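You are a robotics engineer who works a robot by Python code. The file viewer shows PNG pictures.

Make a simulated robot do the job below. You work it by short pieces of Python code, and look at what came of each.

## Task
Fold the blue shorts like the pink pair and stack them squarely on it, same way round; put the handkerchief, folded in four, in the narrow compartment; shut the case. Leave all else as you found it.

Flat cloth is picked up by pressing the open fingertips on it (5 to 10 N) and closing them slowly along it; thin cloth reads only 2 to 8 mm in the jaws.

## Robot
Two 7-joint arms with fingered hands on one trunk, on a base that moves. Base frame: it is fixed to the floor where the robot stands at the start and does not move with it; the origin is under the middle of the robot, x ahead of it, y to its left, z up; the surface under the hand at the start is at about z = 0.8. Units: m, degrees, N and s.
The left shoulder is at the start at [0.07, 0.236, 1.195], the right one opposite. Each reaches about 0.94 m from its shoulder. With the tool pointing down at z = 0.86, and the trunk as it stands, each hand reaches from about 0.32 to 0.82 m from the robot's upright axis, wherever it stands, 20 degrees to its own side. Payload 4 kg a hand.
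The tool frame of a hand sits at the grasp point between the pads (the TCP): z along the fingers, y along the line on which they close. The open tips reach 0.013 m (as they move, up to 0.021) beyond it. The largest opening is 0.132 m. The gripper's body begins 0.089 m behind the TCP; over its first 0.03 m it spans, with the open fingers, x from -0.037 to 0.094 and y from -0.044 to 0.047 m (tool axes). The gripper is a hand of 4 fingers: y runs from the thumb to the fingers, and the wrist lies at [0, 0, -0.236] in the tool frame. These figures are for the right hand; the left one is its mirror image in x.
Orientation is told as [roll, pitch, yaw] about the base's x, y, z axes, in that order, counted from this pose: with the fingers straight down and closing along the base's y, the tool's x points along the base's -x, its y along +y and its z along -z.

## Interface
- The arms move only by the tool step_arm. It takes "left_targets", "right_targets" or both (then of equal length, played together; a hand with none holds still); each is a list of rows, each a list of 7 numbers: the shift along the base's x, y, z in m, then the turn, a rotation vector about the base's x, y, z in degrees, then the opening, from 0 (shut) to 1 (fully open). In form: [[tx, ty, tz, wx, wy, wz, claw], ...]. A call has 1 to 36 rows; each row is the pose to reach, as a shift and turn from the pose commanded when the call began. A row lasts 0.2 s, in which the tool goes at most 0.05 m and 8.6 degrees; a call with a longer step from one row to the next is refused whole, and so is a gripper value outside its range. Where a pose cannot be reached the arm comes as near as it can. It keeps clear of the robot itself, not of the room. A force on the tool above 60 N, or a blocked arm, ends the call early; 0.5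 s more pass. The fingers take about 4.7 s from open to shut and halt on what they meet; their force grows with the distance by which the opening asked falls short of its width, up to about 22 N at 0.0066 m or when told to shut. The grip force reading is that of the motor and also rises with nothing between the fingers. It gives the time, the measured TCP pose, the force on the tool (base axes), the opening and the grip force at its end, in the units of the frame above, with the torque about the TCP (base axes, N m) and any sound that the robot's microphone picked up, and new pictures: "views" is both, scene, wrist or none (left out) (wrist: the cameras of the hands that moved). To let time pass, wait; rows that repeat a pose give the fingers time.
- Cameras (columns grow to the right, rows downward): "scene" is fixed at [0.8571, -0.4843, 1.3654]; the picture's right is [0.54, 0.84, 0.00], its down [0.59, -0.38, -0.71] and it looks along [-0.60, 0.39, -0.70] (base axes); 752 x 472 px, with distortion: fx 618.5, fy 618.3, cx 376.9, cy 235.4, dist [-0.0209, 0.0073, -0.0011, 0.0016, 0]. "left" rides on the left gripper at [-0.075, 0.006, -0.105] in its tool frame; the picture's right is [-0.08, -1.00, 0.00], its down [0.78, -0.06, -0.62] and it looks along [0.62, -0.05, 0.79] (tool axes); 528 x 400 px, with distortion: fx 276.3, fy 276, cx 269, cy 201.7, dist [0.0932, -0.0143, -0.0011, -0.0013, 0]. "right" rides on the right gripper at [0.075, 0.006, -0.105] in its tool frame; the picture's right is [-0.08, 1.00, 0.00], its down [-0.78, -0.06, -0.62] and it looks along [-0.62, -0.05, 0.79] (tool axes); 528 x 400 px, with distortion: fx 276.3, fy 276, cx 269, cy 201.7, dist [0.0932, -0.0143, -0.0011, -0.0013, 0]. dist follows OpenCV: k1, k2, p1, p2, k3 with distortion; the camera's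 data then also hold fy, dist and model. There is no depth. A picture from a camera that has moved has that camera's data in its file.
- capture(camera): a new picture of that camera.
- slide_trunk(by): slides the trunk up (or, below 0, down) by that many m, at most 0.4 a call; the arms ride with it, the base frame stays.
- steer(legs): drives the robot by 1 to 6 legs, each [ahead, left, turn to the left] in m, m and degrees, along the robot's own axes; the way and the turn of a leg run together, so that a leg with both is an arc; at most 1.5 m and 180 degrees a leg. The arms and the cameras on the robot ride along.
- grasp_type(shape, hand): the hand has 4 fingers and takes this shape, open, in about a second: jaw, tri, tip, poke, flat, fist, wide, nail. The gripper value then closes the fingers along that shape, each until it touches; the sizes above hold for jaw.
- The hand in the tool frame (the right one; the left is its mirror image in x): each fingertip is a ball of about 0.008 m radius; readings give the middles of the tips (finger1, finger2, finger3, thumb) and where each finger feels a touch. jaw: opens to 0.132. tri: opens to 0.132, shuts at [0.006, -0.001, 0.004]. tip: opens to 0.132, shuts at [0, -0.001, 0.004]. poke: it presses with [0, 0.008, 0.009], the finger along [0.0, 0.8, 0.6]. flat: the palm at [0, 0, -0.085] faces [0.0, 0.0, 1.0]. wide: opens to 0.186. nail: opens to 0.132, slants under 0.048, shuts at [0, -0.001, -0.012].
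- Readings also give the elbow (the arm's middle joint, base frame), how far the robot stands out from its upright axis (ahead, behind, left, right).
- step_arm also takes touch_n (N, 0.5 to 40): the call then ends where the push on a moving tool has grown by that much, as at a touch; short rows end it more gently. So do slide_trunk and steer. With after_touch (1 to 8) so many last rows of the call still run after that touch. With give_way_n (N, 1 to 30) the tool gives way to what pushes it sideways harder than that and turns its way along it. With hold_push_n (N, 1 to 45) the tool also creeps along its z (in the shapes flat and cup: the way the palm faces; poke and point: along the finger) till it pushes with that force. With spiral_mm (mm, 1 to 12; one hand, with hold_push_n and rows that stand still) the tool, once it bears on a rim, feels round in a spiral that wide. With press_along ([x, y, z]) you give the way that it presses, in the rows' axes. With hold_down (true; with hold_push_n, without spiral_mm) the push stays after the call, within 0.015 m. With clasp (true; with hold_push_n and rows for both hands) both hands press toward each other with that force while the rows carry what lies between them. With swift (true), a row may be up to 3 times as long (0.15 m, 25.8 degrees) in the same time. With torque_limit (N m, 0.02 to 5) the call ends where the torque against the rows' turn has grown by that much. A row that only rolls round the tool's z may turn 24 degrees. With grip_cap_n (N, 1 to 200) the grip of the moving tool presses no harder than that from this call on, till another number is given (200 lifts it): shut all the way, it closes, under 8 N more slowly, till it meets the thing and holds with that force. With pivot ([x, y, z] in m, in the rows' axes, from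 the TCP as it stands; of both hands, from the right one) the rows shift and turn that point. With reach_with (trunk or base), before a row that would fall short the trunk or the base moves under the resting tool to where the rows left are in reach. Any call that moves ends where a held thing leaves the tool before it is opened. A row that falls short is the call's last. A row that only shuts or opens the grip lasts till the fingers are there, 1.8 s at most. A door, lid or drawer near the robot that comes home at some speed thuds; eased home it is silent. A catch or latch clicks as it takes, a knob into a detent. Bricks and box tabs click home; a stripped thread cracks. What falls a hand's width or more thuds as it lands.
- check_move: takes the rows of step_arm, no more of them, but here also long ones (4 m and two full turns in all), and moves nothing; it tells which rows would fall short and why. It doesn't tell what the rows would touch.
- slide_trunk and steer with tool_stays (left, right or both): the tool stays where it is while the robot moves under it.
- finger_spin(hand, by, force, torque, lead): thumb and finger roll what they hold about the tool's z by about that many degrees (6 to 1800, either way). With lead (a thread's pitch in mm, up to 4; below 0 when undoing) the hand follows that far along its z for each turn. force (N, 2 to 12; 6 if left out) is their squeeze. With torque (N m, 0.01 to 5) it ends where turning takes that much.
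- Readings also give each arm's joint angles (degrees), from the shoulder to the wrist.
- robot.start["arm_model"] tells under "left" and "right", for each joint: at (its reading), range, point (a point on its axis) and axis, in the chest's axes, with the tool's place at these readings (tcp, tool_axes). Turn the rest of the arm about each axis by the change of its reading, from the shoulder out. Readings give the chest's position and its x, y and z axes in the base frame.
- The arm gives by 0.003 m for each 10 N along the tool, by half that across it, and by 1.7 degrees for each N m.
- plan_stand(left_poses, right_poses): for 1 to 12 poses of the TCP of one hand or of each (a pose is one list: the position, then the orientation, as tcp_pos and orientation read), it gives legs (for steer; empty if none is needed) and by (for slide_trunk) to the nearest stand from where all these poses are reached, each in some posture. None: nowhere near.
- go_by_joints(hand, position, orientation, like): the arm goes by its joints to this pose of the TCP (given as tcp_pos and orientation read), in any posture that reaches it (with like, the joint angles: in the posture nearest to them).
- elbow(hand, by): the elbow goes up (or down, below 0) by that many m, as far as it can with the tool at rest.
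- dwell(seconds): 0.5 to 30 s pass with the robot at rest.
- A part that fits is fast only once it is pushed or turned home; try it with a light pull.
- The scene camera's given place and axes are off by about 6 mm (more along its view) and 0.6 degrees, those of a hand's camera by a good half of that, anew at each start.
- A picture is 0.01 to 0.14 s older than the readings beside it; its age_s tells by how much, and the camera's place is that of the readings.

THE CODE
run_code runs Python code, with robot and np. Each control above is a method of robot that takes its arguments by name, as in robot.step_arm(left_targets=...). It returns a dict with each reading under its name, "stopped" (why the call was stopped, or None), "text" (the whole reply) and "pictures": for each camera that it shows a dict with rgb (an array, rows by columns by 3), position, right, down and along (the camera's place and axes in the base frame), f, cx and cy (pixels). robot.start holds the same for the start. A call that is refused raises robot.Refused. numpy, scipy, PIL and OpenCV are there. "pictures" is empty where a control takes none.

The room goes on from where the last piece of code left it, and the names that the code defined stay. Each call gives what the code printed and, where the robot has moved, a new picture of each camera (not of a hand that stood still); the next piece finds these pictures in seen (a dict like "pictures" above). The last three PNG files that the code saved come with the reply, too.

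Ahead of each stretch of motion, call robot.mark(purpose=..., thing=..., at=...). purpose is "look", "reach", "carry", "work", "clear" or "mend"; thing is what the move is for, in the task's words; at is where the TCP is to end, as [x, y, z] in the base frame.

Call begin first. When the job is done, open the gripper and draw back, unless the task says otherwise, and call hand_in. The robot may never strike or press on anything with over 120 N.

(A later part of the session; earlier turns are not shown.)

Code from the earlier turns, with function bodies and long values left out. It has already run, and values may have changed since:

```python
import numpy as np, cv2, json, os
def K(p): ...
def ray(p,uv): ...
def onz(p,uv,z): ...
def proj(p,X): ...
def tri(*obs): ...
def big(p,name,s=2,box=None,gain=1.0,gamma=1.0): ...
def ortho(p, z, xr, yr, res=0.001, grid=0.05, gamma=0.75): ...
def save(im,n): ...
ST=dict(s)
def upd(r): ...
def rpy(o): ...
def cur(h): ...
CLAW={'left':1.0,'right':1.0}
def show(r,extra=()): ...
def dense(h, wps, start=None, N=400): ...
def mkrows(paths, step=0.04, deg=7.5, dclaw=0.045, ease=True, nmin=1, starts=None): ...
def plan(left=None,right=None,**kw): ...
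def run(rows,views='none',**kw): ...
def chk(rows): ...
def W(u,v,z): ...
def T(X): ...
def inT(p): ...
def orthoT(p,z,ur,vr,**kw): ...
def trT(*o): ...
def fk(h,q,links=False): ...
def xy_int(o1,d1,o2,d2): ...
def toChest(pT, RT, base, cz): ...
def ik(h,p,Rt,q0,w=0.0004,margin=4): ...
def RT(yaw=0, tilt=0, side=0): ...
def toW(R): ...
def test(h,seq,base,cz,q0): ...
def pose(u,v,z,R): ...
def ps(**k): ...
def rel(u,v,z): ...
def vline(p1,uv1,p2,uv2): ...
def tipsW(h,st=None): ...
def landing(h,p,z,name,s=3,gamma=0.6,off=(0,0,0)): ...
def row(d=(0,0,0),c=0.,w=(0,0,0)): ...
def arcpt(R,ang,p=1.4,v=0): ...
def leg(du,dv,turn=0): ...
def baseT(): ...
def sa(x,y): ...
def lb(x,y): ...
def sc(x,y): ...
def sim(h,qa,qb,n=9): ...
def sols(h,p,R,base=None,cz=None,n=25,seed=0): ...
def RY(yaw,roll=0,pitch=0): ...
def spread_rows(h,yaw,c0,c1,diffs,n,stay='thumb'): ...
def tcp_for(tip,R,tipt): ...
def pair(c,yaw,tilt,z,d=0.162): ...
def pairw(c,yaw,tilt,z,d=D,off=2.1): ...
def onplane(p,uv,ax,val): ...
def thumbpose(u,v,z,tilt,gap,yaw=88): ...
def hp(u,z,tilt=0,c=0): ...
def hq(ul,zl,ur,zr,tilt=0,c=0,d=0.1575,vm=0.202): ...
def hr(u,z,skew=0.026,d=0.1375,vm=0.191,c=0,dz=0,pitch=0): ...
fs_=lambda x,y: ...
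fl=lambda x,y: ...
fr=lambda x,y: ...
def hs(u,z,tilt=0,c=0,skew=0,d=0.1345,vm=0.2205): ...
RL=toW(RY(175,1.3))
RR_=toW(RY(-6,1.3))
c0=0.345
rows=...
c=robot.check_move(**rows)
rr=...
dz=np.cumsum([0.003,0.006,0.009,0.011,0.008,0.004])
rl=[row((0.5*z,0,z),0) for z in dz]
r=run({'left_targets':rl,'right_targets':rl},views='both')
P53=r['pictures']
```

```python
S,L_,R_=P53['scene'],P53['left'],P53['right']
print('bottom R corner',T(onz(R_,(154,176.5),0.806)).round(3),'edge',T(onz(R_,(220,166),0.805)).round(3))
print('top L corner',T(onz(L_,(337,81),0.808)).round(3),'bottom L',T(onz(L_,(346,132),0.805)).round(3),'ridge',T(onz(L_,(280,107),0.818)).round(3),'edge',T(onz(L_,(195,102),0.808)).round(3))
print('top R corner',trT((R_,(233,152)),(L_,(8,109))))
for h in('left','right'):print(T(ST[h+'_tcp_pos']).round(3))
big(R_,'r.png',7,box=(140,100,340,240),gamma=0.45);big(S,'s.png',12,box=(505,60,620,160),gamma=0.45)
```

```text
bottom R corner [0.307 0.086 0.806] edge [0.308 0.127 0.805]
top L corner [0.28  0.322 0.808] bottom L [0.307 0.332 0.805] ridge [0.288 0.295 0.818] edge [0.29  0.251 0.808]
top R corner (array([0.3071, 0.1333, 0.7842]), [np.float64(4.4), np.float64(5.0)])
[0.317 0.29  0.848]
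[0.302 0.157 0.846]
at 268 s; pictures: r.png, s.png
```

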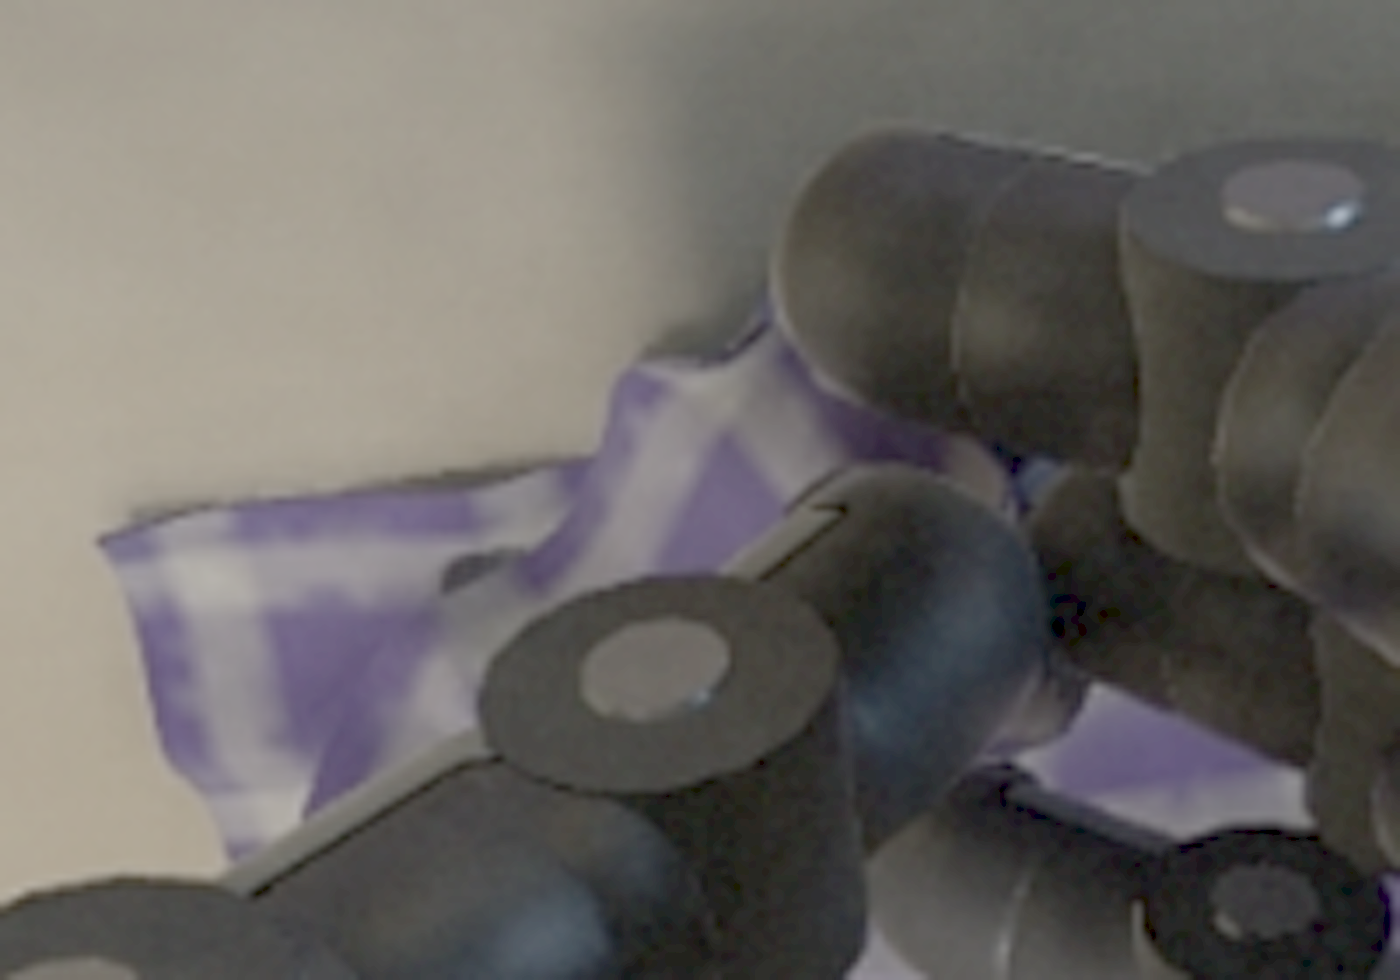

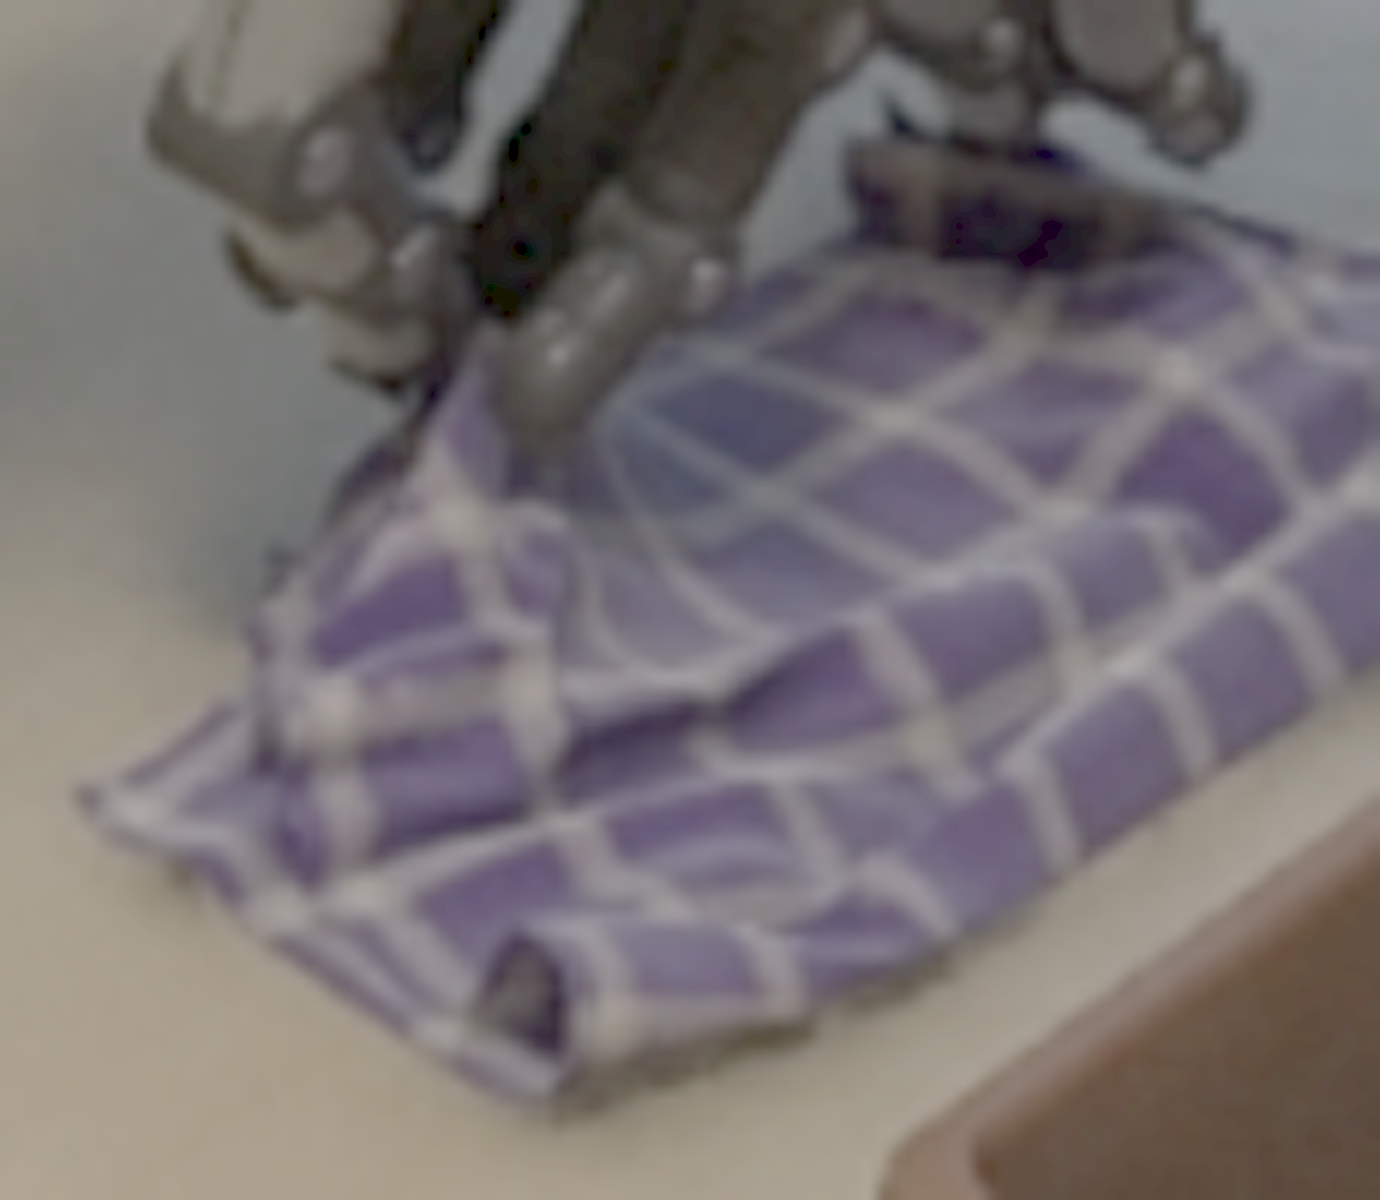

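```python
CLAW['left']=0;CLAW['right']=0;c0=0.275
RL=toW(RY(180,1.3))
rows=plan(left=[(W(0.308,0.2905,0.842),RL,0.22),(W(0.299,0.2905,0.824),RL,c0)],right=[(W(0.302,0.146,0.842),None,0),(W(0.302,0.138,0.838),None,0)],step=0.01,dclaw=0.04)
c=robot.check_move(**rows);print(c['text'][:200])
r=run(rows,views='both');show(r);P54=r['pictures']
landing('left',P54['left'],0.805,'l.png',s=2,gamma=0.5);big(P54['right'],'r.png',2,gamma=0.5)
big(P54['scene'],'s.png',5,box=(460,0,700,200),gamma=0.55)
```

```text
every row is in reach
left fingertips at the last pose, as now bent (base frame): [[0.221, 0.336, 0.822], [0.246, 0.326, 0.817], [0.266, 0.343, 0.822], [0.244, 0.337, 0.825]]
right fingertips at the l
t 269.9 stopped: None
left tcp_pos=[0.2443, 0.3382, 0.8241] orientation=[1.2, -0.3, -170.2] force=[0.3, -0.4, 0.2] finger_gap=0.0367 grasp_force=0.0 joint angles=[97.6, 22.8, -111.5, 94.6, -70.1, 6.2, 58.9] elbow=[0.0299, 0.5112, 1.2291]
right tcp_pos=[0.2735, 0.1888, 0.838] orientation=[1.2, 0.0, 4.0] force=[-0.6, 0.5, 0.4] finger_gap=0.0 grasp_force=16.4 joint angles=[99.0, 17.2, -109.8, 99.0, -70.5, 5.4, 99.7] elbow=[0.286, -0.09, 1.239]
base [-0.21, 0.0404, 22.3] chest [-0.2047, 0.0434, 1.1954]
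left joints allow a turn about the tool's z of [240.0, -110.0]
right joints allow a turn about the tool's z of [70.0, -290.0]
at 270 s; pictures: scene, right, left, l.png, r.png, s.png
```

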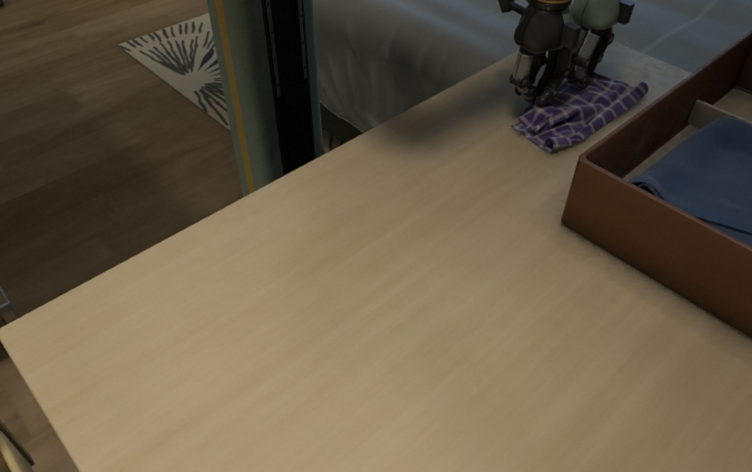

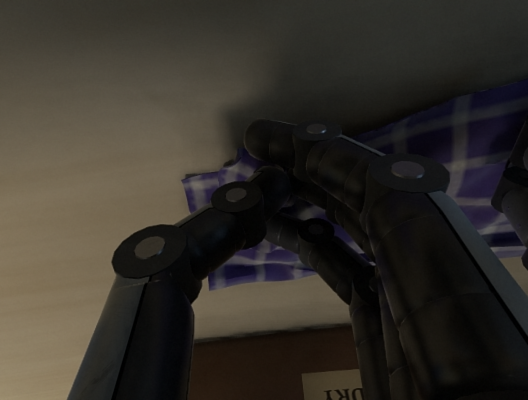

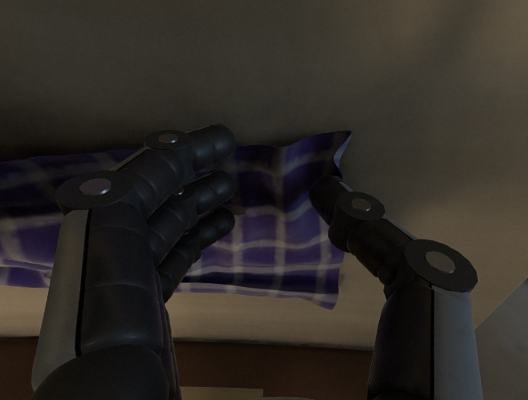

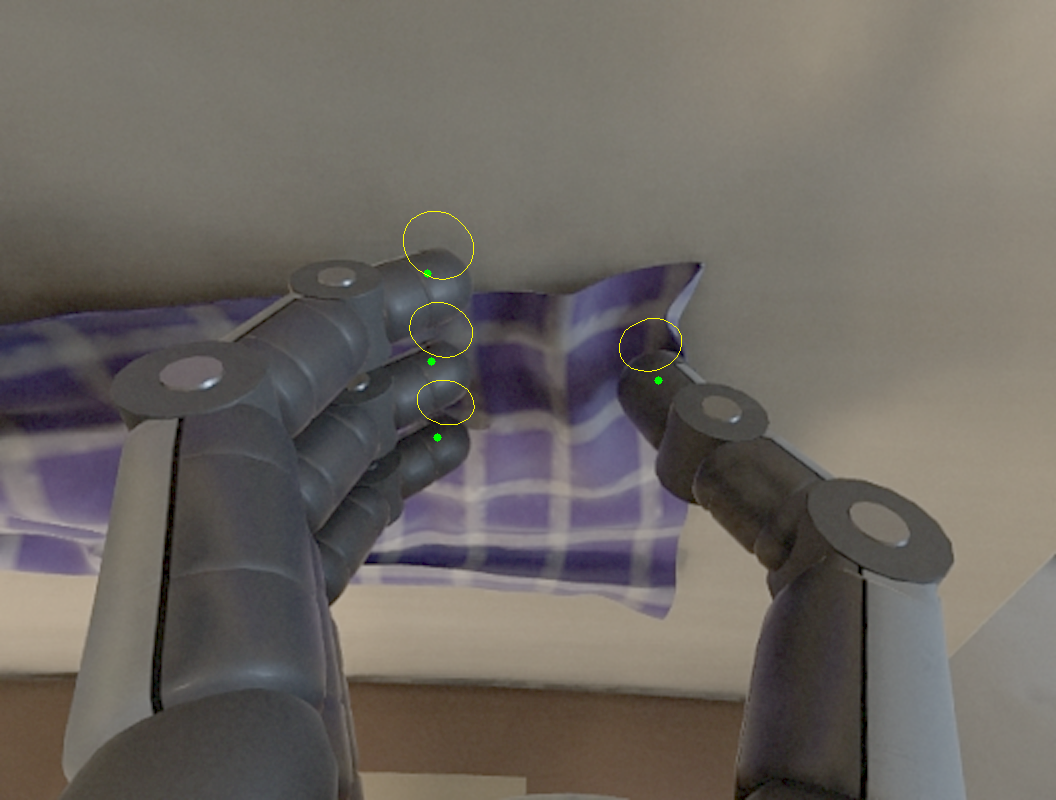

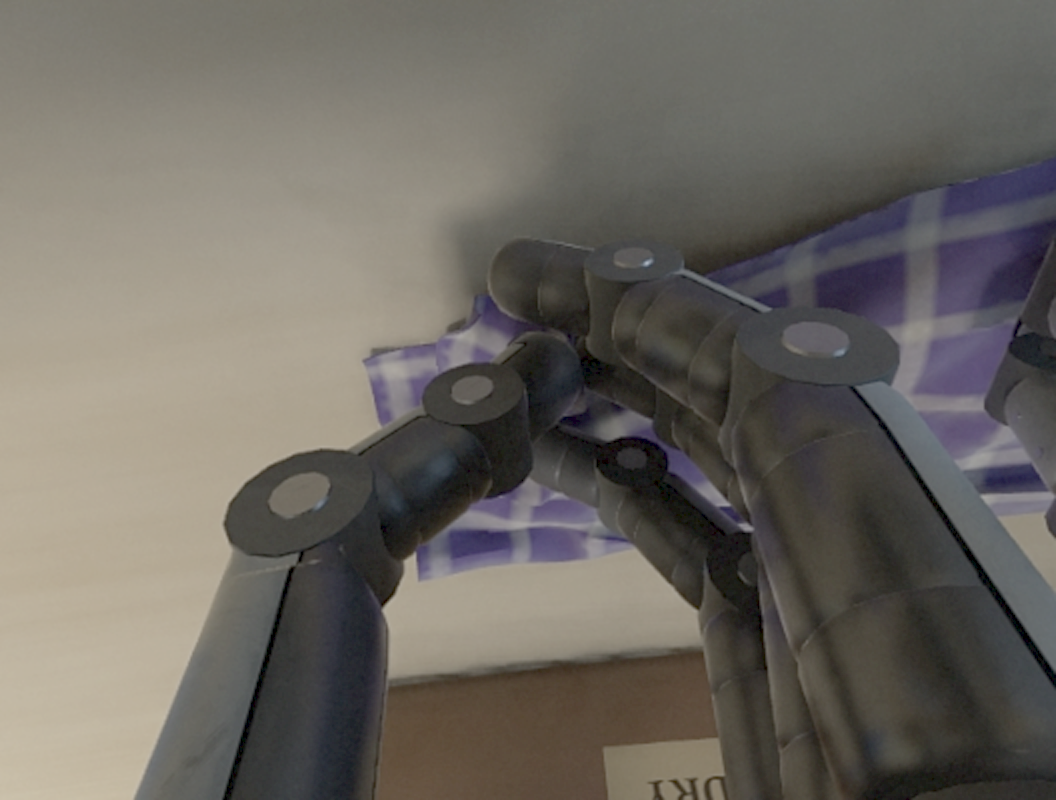

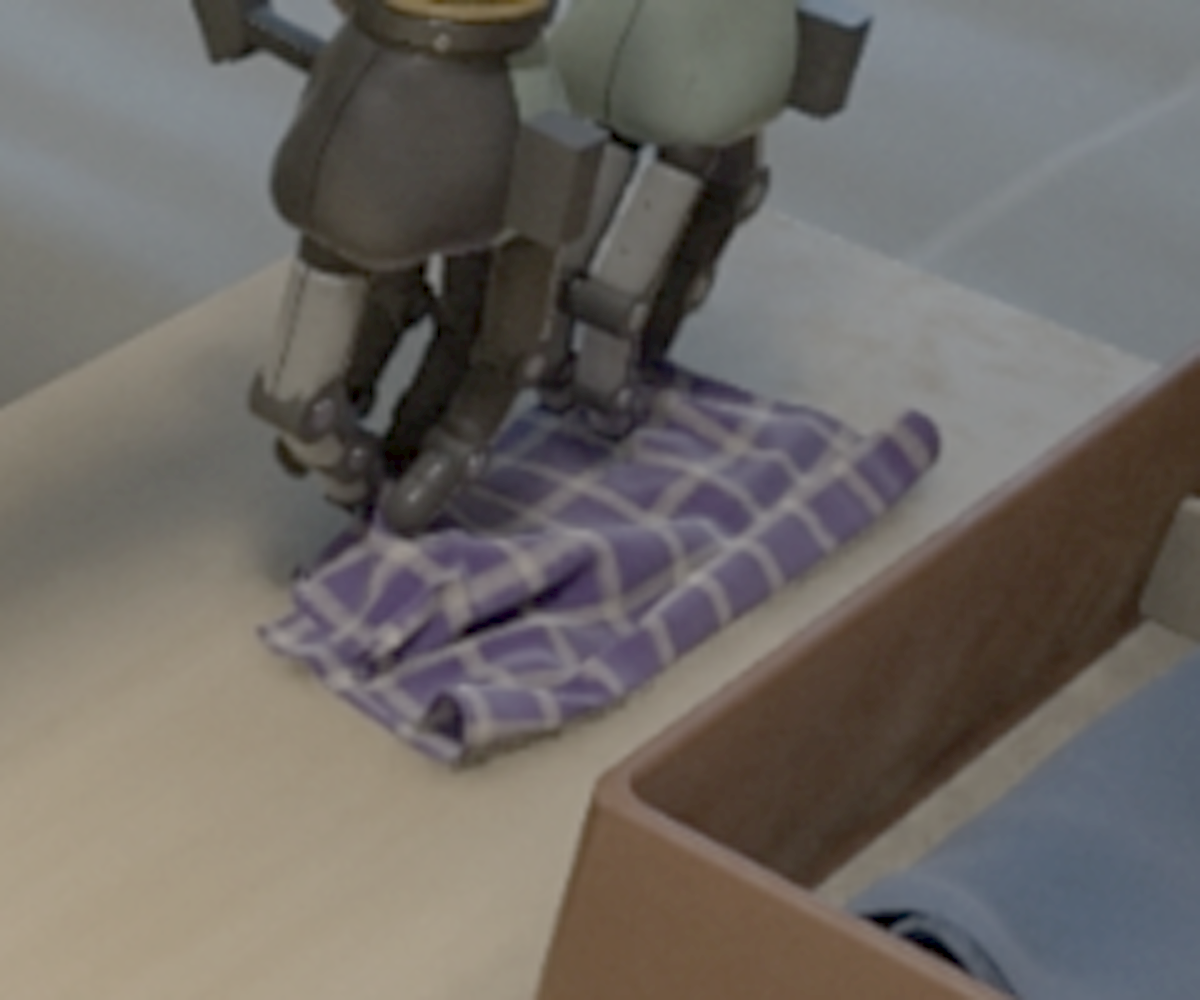

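```python
import inspect
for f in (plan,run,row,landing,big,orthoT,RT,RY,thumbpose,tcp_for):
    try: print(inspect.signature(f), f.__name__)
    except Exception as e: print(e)
P55={}
for c in ('scene','left','right'):
    r=robot.capture(camera=c); P55.update(r['pictures'])
print(P55.keys())
big(P55['left'],'a.png',2); big(P55['right'],'b.png',2); big(P55['scene'],'c.png',2)
for h in ('left','right'): print(h, T(cur(h)[0]), CLAW[h])
```

```text
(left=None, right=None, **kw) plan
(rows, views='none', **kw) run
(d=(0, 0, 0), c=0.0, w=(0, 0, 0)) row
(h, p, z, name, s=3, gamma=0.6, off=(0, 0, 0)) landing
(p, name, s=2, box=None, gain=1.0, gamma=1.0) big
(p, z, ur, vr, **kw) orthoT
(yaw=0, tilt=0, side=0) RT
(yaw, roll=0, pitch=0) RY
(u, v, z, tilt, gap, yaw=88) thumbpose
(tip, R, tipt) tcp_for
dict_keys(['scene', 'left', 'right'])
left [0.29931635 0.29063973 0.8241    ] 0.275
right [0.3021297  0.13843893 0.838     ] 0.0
at 270 s; pictures: a.png, b.png, c.png
```

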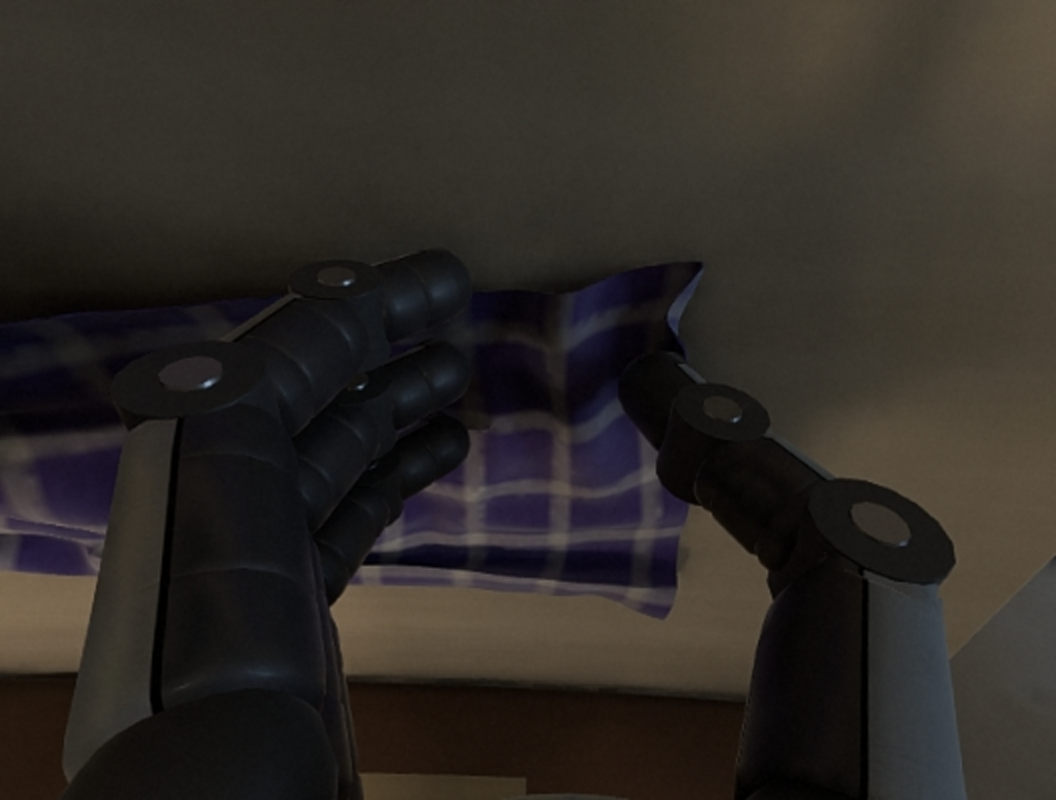

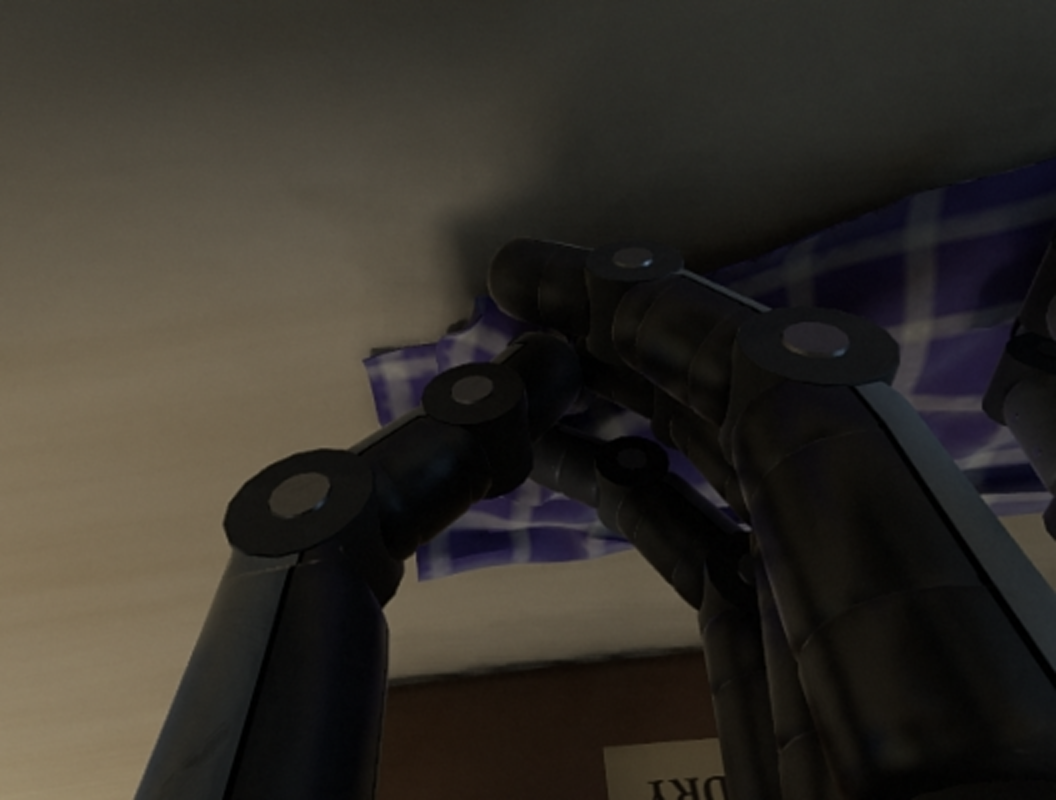

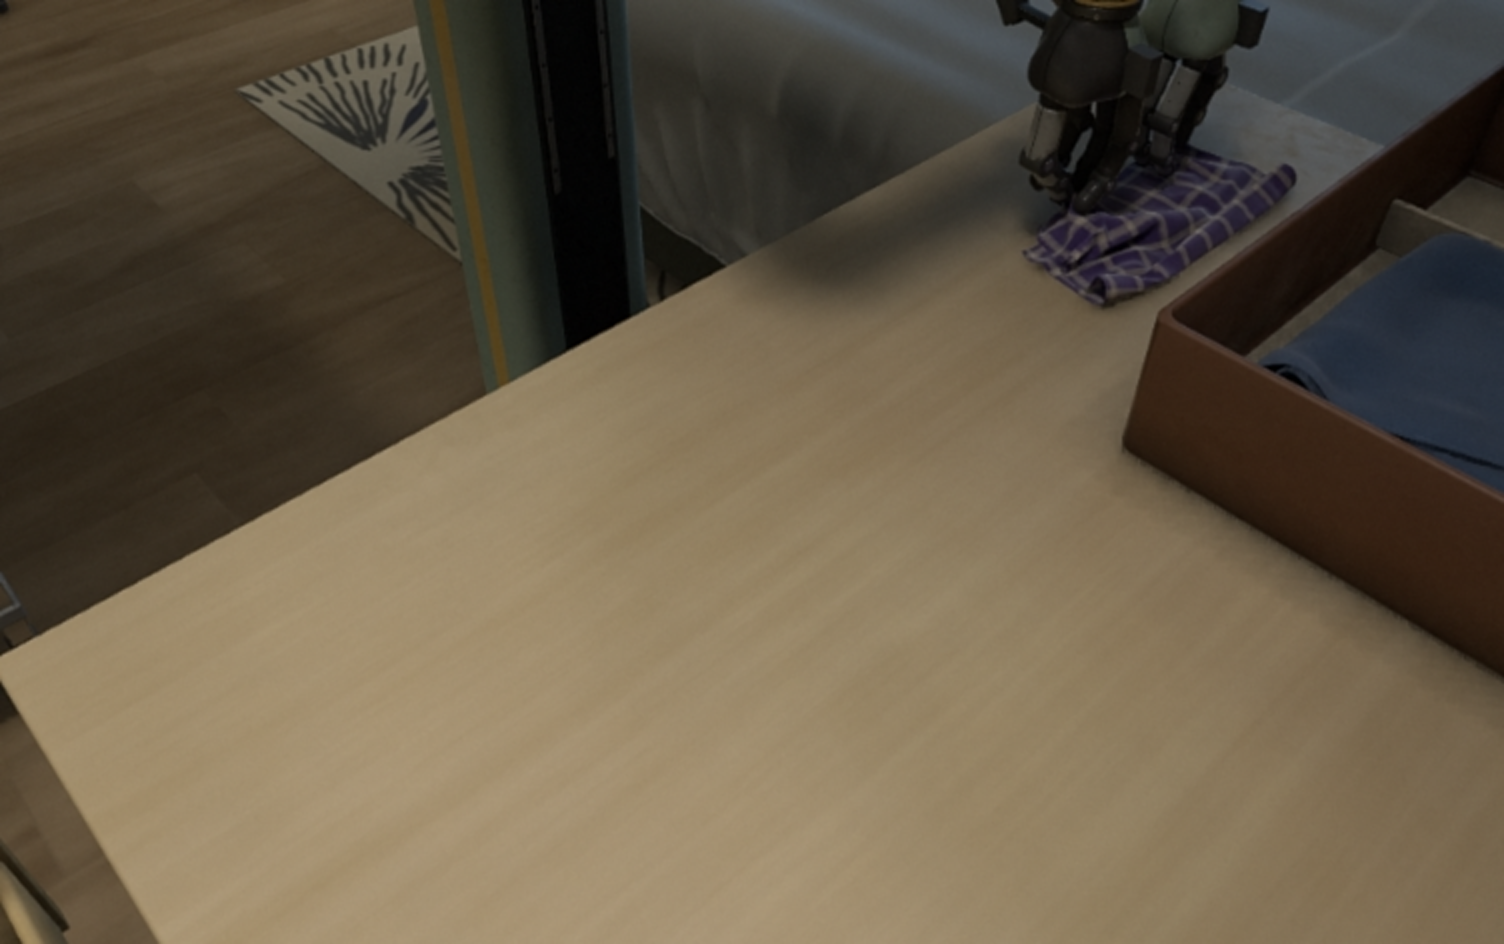

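```python
big(P55['scene'],'a.png',7,box=(495,50,665,165),gamma=0.7)
landing('left',P55['left'],0.806,'b.png',s=2)
print(tipsW('left')); 
print([T(x) for x in (tipsW('left').values() if isinstance(tipsW('left'),dict) else tipsW('left'))])
print([T(x) for x in (tipsW('right').values() if isinstance(tipsW('right'),dict) else tipsW('right'))])
print(row((0,0.01,0),0.1))
print(ST.keys())
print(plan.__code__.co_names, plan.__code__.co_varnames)
import types
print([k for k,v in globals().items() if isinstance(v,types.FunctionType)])
```

```text
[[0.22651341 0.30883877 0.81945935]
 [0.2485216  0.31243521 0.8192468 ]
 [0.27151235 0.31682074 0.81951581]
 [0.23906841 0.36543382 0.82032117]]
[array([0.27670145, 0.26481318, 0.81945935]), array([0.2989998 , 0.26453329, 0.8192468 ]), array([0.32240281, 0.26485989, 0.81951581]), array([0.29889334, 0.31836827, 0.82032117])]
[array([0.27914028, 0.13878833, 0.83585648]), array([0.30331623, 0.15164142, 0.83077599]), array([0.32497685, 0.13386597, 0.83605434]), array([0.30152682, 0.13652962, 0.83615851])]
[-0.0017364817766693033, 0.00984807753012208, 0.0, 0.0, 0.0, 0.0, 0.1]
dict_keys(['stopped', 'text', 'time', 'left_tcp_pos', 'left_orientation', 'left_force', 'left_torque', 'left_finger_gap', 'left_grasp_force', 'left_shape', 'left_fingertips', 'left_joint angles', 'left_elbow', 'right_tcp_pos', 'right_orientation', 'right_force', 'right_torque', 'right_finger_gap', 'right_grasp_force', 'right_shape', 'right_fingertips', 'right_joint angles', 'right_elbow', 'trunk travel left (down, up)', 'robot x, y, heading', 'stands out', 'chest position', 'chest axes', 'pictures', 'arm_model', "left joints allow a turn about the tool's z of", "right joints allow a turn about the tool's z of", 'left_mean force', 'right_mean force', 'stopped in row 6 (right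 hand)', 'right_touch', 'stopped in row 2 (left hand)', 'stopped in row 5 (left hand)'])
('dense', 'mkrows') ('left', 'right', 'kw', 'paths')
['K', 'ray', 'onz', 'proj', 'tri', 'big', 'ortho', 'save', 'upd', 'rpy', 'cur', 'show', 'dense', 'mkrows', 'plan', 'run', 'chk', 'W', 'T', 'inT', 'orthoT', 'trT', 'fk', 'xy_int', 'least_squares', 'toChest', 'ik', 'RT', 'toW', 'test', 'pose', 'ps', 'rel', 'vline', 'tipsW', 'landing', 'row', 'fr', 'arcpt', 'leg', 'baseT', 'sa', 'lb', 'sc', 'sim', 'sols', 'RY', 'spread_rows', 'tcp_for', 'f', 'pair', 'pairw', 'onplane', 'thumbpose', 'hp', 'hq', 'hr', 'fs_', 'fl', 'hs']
at 270 s; pictures: a.png, b.png
```

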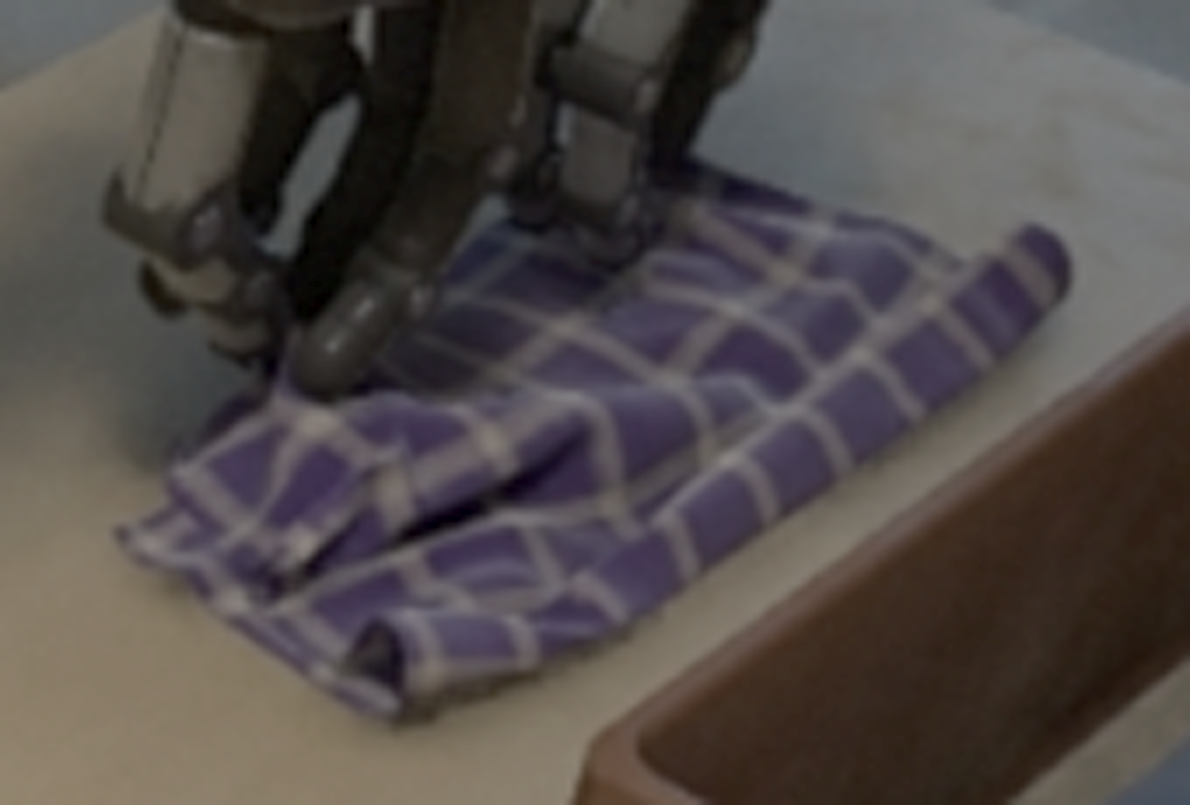

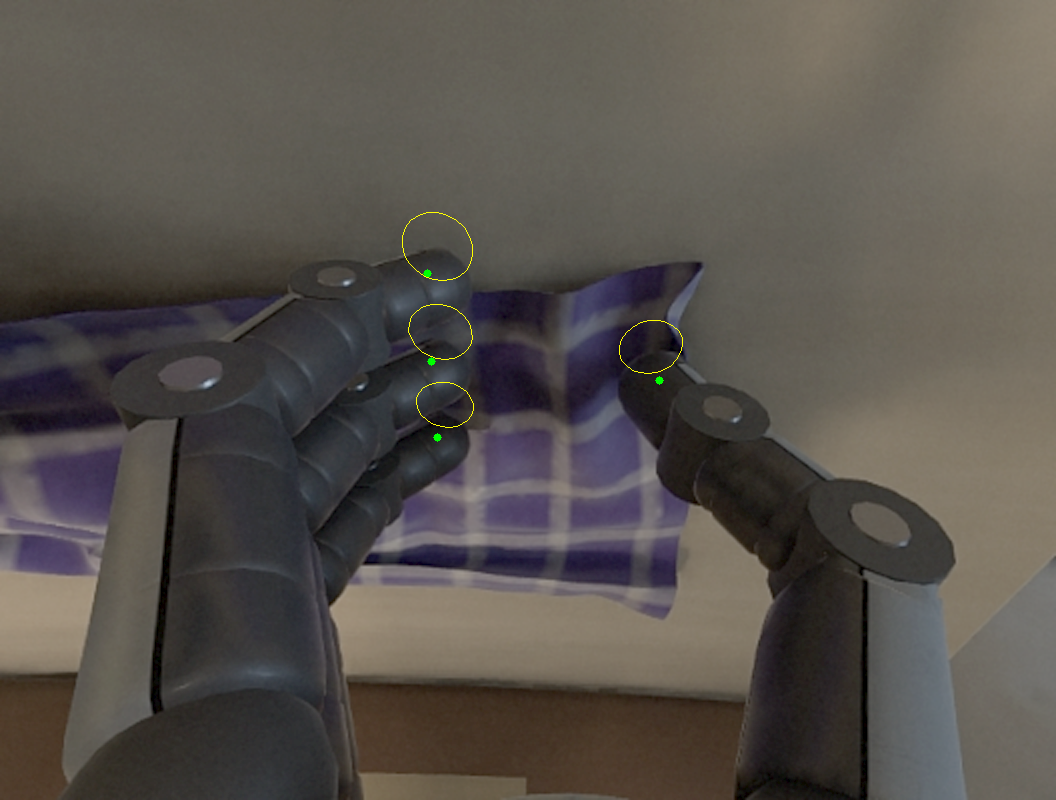

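```python
robot.mark(purpose='reach',thing='handkerchief',at=list(W(0.299,0.274,0.815)))
r=robot.step_arm(left_targets=[row((0,0,-0.005),0.275)]*5,hold_push_n=6,grip_cap_n=14,views='none'); upd(r); show(r)
cl=[0.235,0.195,0.155,0.115,0.0,0.0,0.0,0.0,0.0]
dv=[-(0.275-c)*0.066 for c in [0.235,0.195,0.155,0.115,0.075,0.035,0.02,0.02,0.02]]
r=robot.step_arm(left_targets=[row((0,d,0),c) for d,c in zip(dv,cl)],hold_push_n=6,views='wrist'); upd(r); CLAW['left']=0.0; show(r)
print(r['text'][:900])
big(r['pictures']['left'],'a.png',2,gamma=0.7)
```

```text
t 271.4 stopped: None
left tcp_pos=[0.2447, 0.338, 0.816] orientation=[0.9, 0.1, -170.1] force=[-1.4, 0.1, 7.6] finger_gap=0.0368 grasp_force=0.1 joint angles=[96.8, 22.6, -111.8, 94.3, -69.5, 5.0, 58.9] elbow=[0.0319, 0.5101, 1.2241]
right tcp_pos=[0.2732, 0.1886, 0.8381] orientation=[1.2, 0.0, 4.0] force=[-0.7, 0.6, 0.6] finger_gap=0.0 grasp_force=15.8 joint angles=[99.0, 17.1, -109.9, 98.9, -70.5, 5.4, 99.6] elbow=[0.286, -0.09, 1.239]
base [-0.21, 0.0403, 22.3] chest [-0.2054, 0.043, 1.1956]
left_mean force [-0.47, -0.19, 5.79]
right_mean force [-0.69, 0.51, 0.49]
left joints allow a turn about the tool's z of [240.0, -120.0]
t 273.6 stopped: None
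left tcp_pos=[0.2475, 0.3218, 0.8136] orientation=[1.4, 0.2, -170.2] force=[-0.1, 1.6, 8.4] finger_gap=0.0103 grasp_force=14.5 joint angles=[96.0, 20.9, -111.1, 93.9, -69.4, 4.6, 60.3] elbow=[0.038, 0.5019, 1.2199]
right tcp_pos=[0.2731, 0.1888, 0.8382] orientation=[1.2, 0.0, 4.0] force=[-0.7, 0.4, 0.5] finger_gap=0.0 grasp_force=15.8 joint angles=[99.0, 17.1, -109.9, 98.9, -70.5, 5.4, 99.6] elbow=[0.286, -0.09, 1.239]
base [-0.21, 0.0404, 22.3] chest [-0.2055, 0.0433, 1.1956]
left_mean force [-0.09, 1.36, 7.59]
right_mean force [-0.67, 0.52, 0.54]
left joints allow a turn about the tool's z of [250.0, -110.0]
time: 273.6
left_tcp_pos: [0.2475, 0.3218, 0.8136]
left_orientation: [1.4, 0.2, -170.2]
left_force: [-0.1, 1.6, 8.4]
left_mean force: [-0.09, 1.36, 7.59]
left_torque: [-0.03, 0.08, -0.01]
left_finger_gap: 0.0103
left_grasp_force: 14.5
left_shape: jaw
left_fingertips: [[-0.0234, 0.0076, 0.0016], [0.0, 0.0103, 0.0034], [0.0226, 0.0079, 0.0027], [-0.0002, -0.0063, 0.0001]]
left_joint angles: [96.0, 20.9, -111.1, 93.9, -69.4, 4.6, 60.3]
left_elbow: [0.038, 0.5019, 1.2199]
right_tcp_pos: [0.2731, 0.1888, 0.8382]
right_orientation: [1.2, 0.0, 4.0]
right_force: [-0.7, 0.4, 0.5]
right_mean force: [-0.67, 0.52, 0.54]
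right_torque: [-0.07, -0.11, 0.01]
right_finger_gap: 0.0
right_grasp_force: 15.8
right_shape: jaw
right_fingertips: [[0.0229, -0.0021, 0.0021], [0.0002, 0.0131, 0.0075], [-0.0232, -0.0022, 0.0019], [0.0004, -0.002, 0.0018]]
right_joint angles: [99.0, 17.1, -109.9, 98.9, -70.5, 5.4, 9
at 274 s; pictures: scene, left, a.png
```

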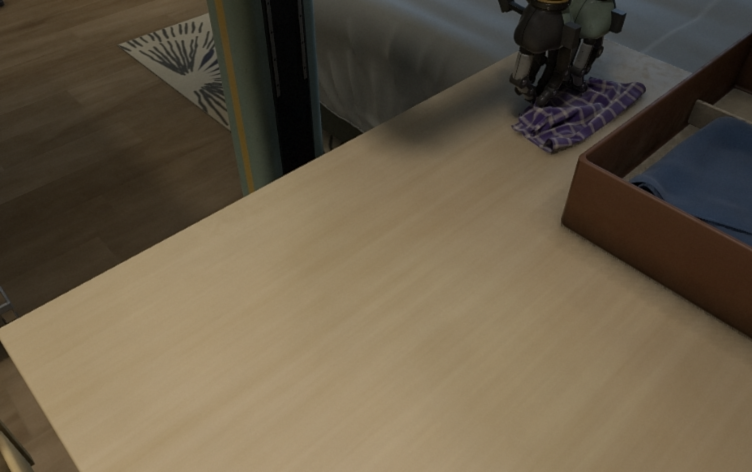

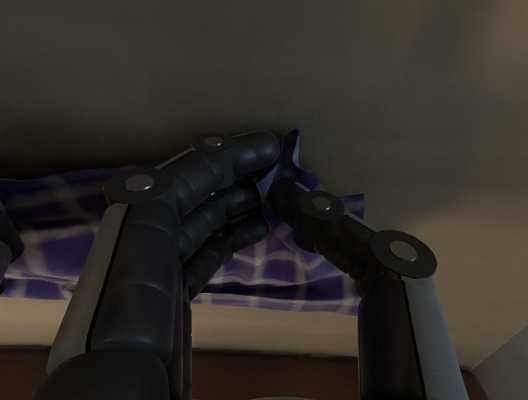

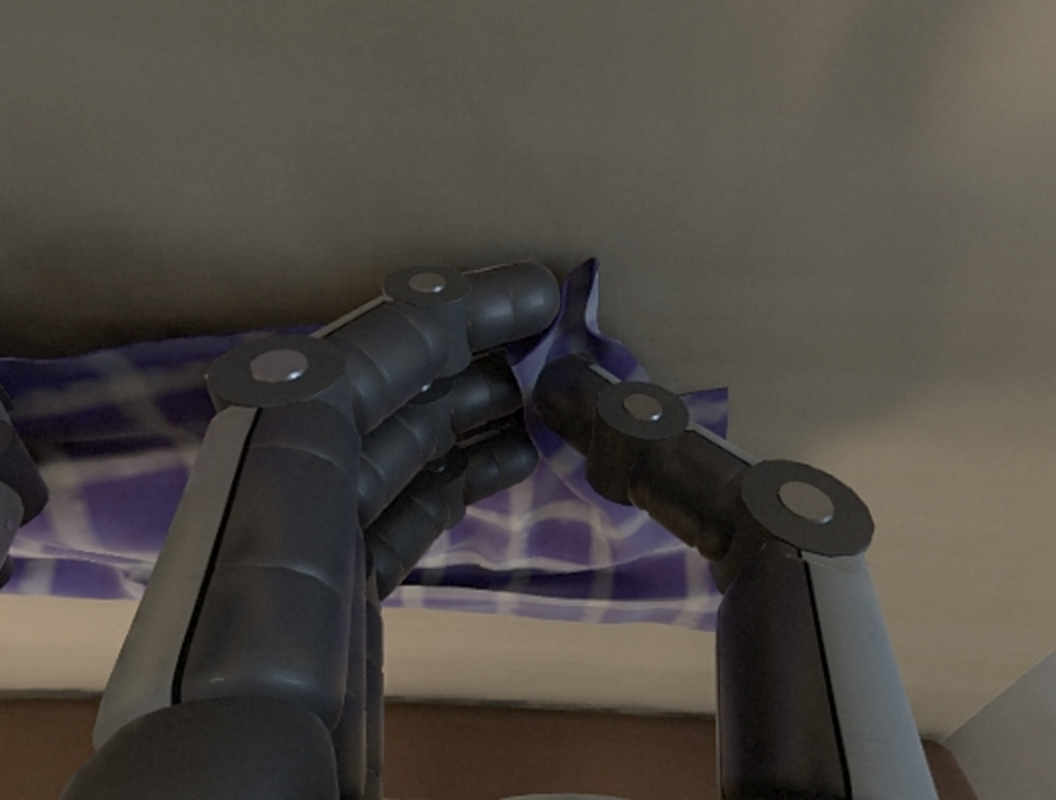

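```python
robot.mark(purpose='work',thing='handkerchief',at=list(W(0.41,0.21,0.925)))
RL=toW(RY(180,0,0)); RR=toW(RY(0,0,0))
print(cur('left')[1].as_matrix().round(2) if hasattr(cur('left')[1],'as_matrix') else cur('left')[1], (RL.as_matrix() if hasattr(RL,'as_matrix') else RL).round(2))
rows=plan(left=[(W(0.302,0.279,0.84),None,0),(W(0.325,0.283,0.885),None,0),(W(0.365,0.284,0.915),None,0),(W(0.41,0.284,0.925),None,0)],
          right=[(W(0.304,0.138,0.85),None,0),(W(0.325,0.136,0.885),None,0),(W(0.365,0.135,0.915),None,0),(W(0.41,0.135,0.925),None,0)],step=0.018)
print(len(rows['left_targets']), robot.check_move(**rows)['text'][:300])
r=run(rows,views='both'); show(r); P56=r['pictures']
big(P56['scene'],'a.png',5,box=(480,0,720,190),gamma=0.7); big(P56['left'],'b.png',2,gamma=0.7); big(P56['right'],'c.png',2,gamma=0.7)
```

```text
[[-0.99  0.17 -0.01]
 [-0.17 -0.99  0.02]
 [-0.    0.02  1.  ]] [[-0.98  0.17  0.  ]
 [-0.17 -0.98  0.  ]
 [ 0.    0.    1.  ]]
11 every row is in reach
left fingertips at the last pose, as now bent (base frame): [[0.332, 0.339, 0.92], [0.356, 0.34, 0.919], [0.378, 0.348, 0.92], [0.353, 0.356, 0.922]]
right fingertips at the last pose, as now bent (base frame): [[0.358, 0.2, 0.923], [0.38, 0.216, 0.918], [0.404, 0.203, 0.923], 
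t 277.0 stopped: None
left tcp_pos=[0.3537, 0.3504, 0.9215] orientation=[1.5, 0.1, -170.1] force=[0.1, -0.2, -0.2] finger_gap=0.0005 grasp_force=13.6 joint angles=[108.4, 7.4, -119.3, 66.3, -71.1, 28.1, 46.5] elbow=[0.0691, 0.4301, 1.291]
right tcp_pos=[0.381, 0.2036, 0.9248] orientation=[1.3, 0.0, 4.0] force=[-0.7, 0.4, 0.4] finger_gap=0.0 grasp_force=15.6 joint angles=[109.0, 12.6, -114.8, 77.1, -72.6, 22.5, 82.6] elbow=[0.269, -0.068, 1.2961]
base [-0.21, 0.0403, 22.3] chest [-0.204, 0.0435, 1.1952]
left joints allow a turn about the tool's z of [240.0, -130.0]
right joints allow a turn about the tool's z of [90.0, -270.0]
at 277 s; pictures: scene, right, left, a.png, b.png, c.png
```

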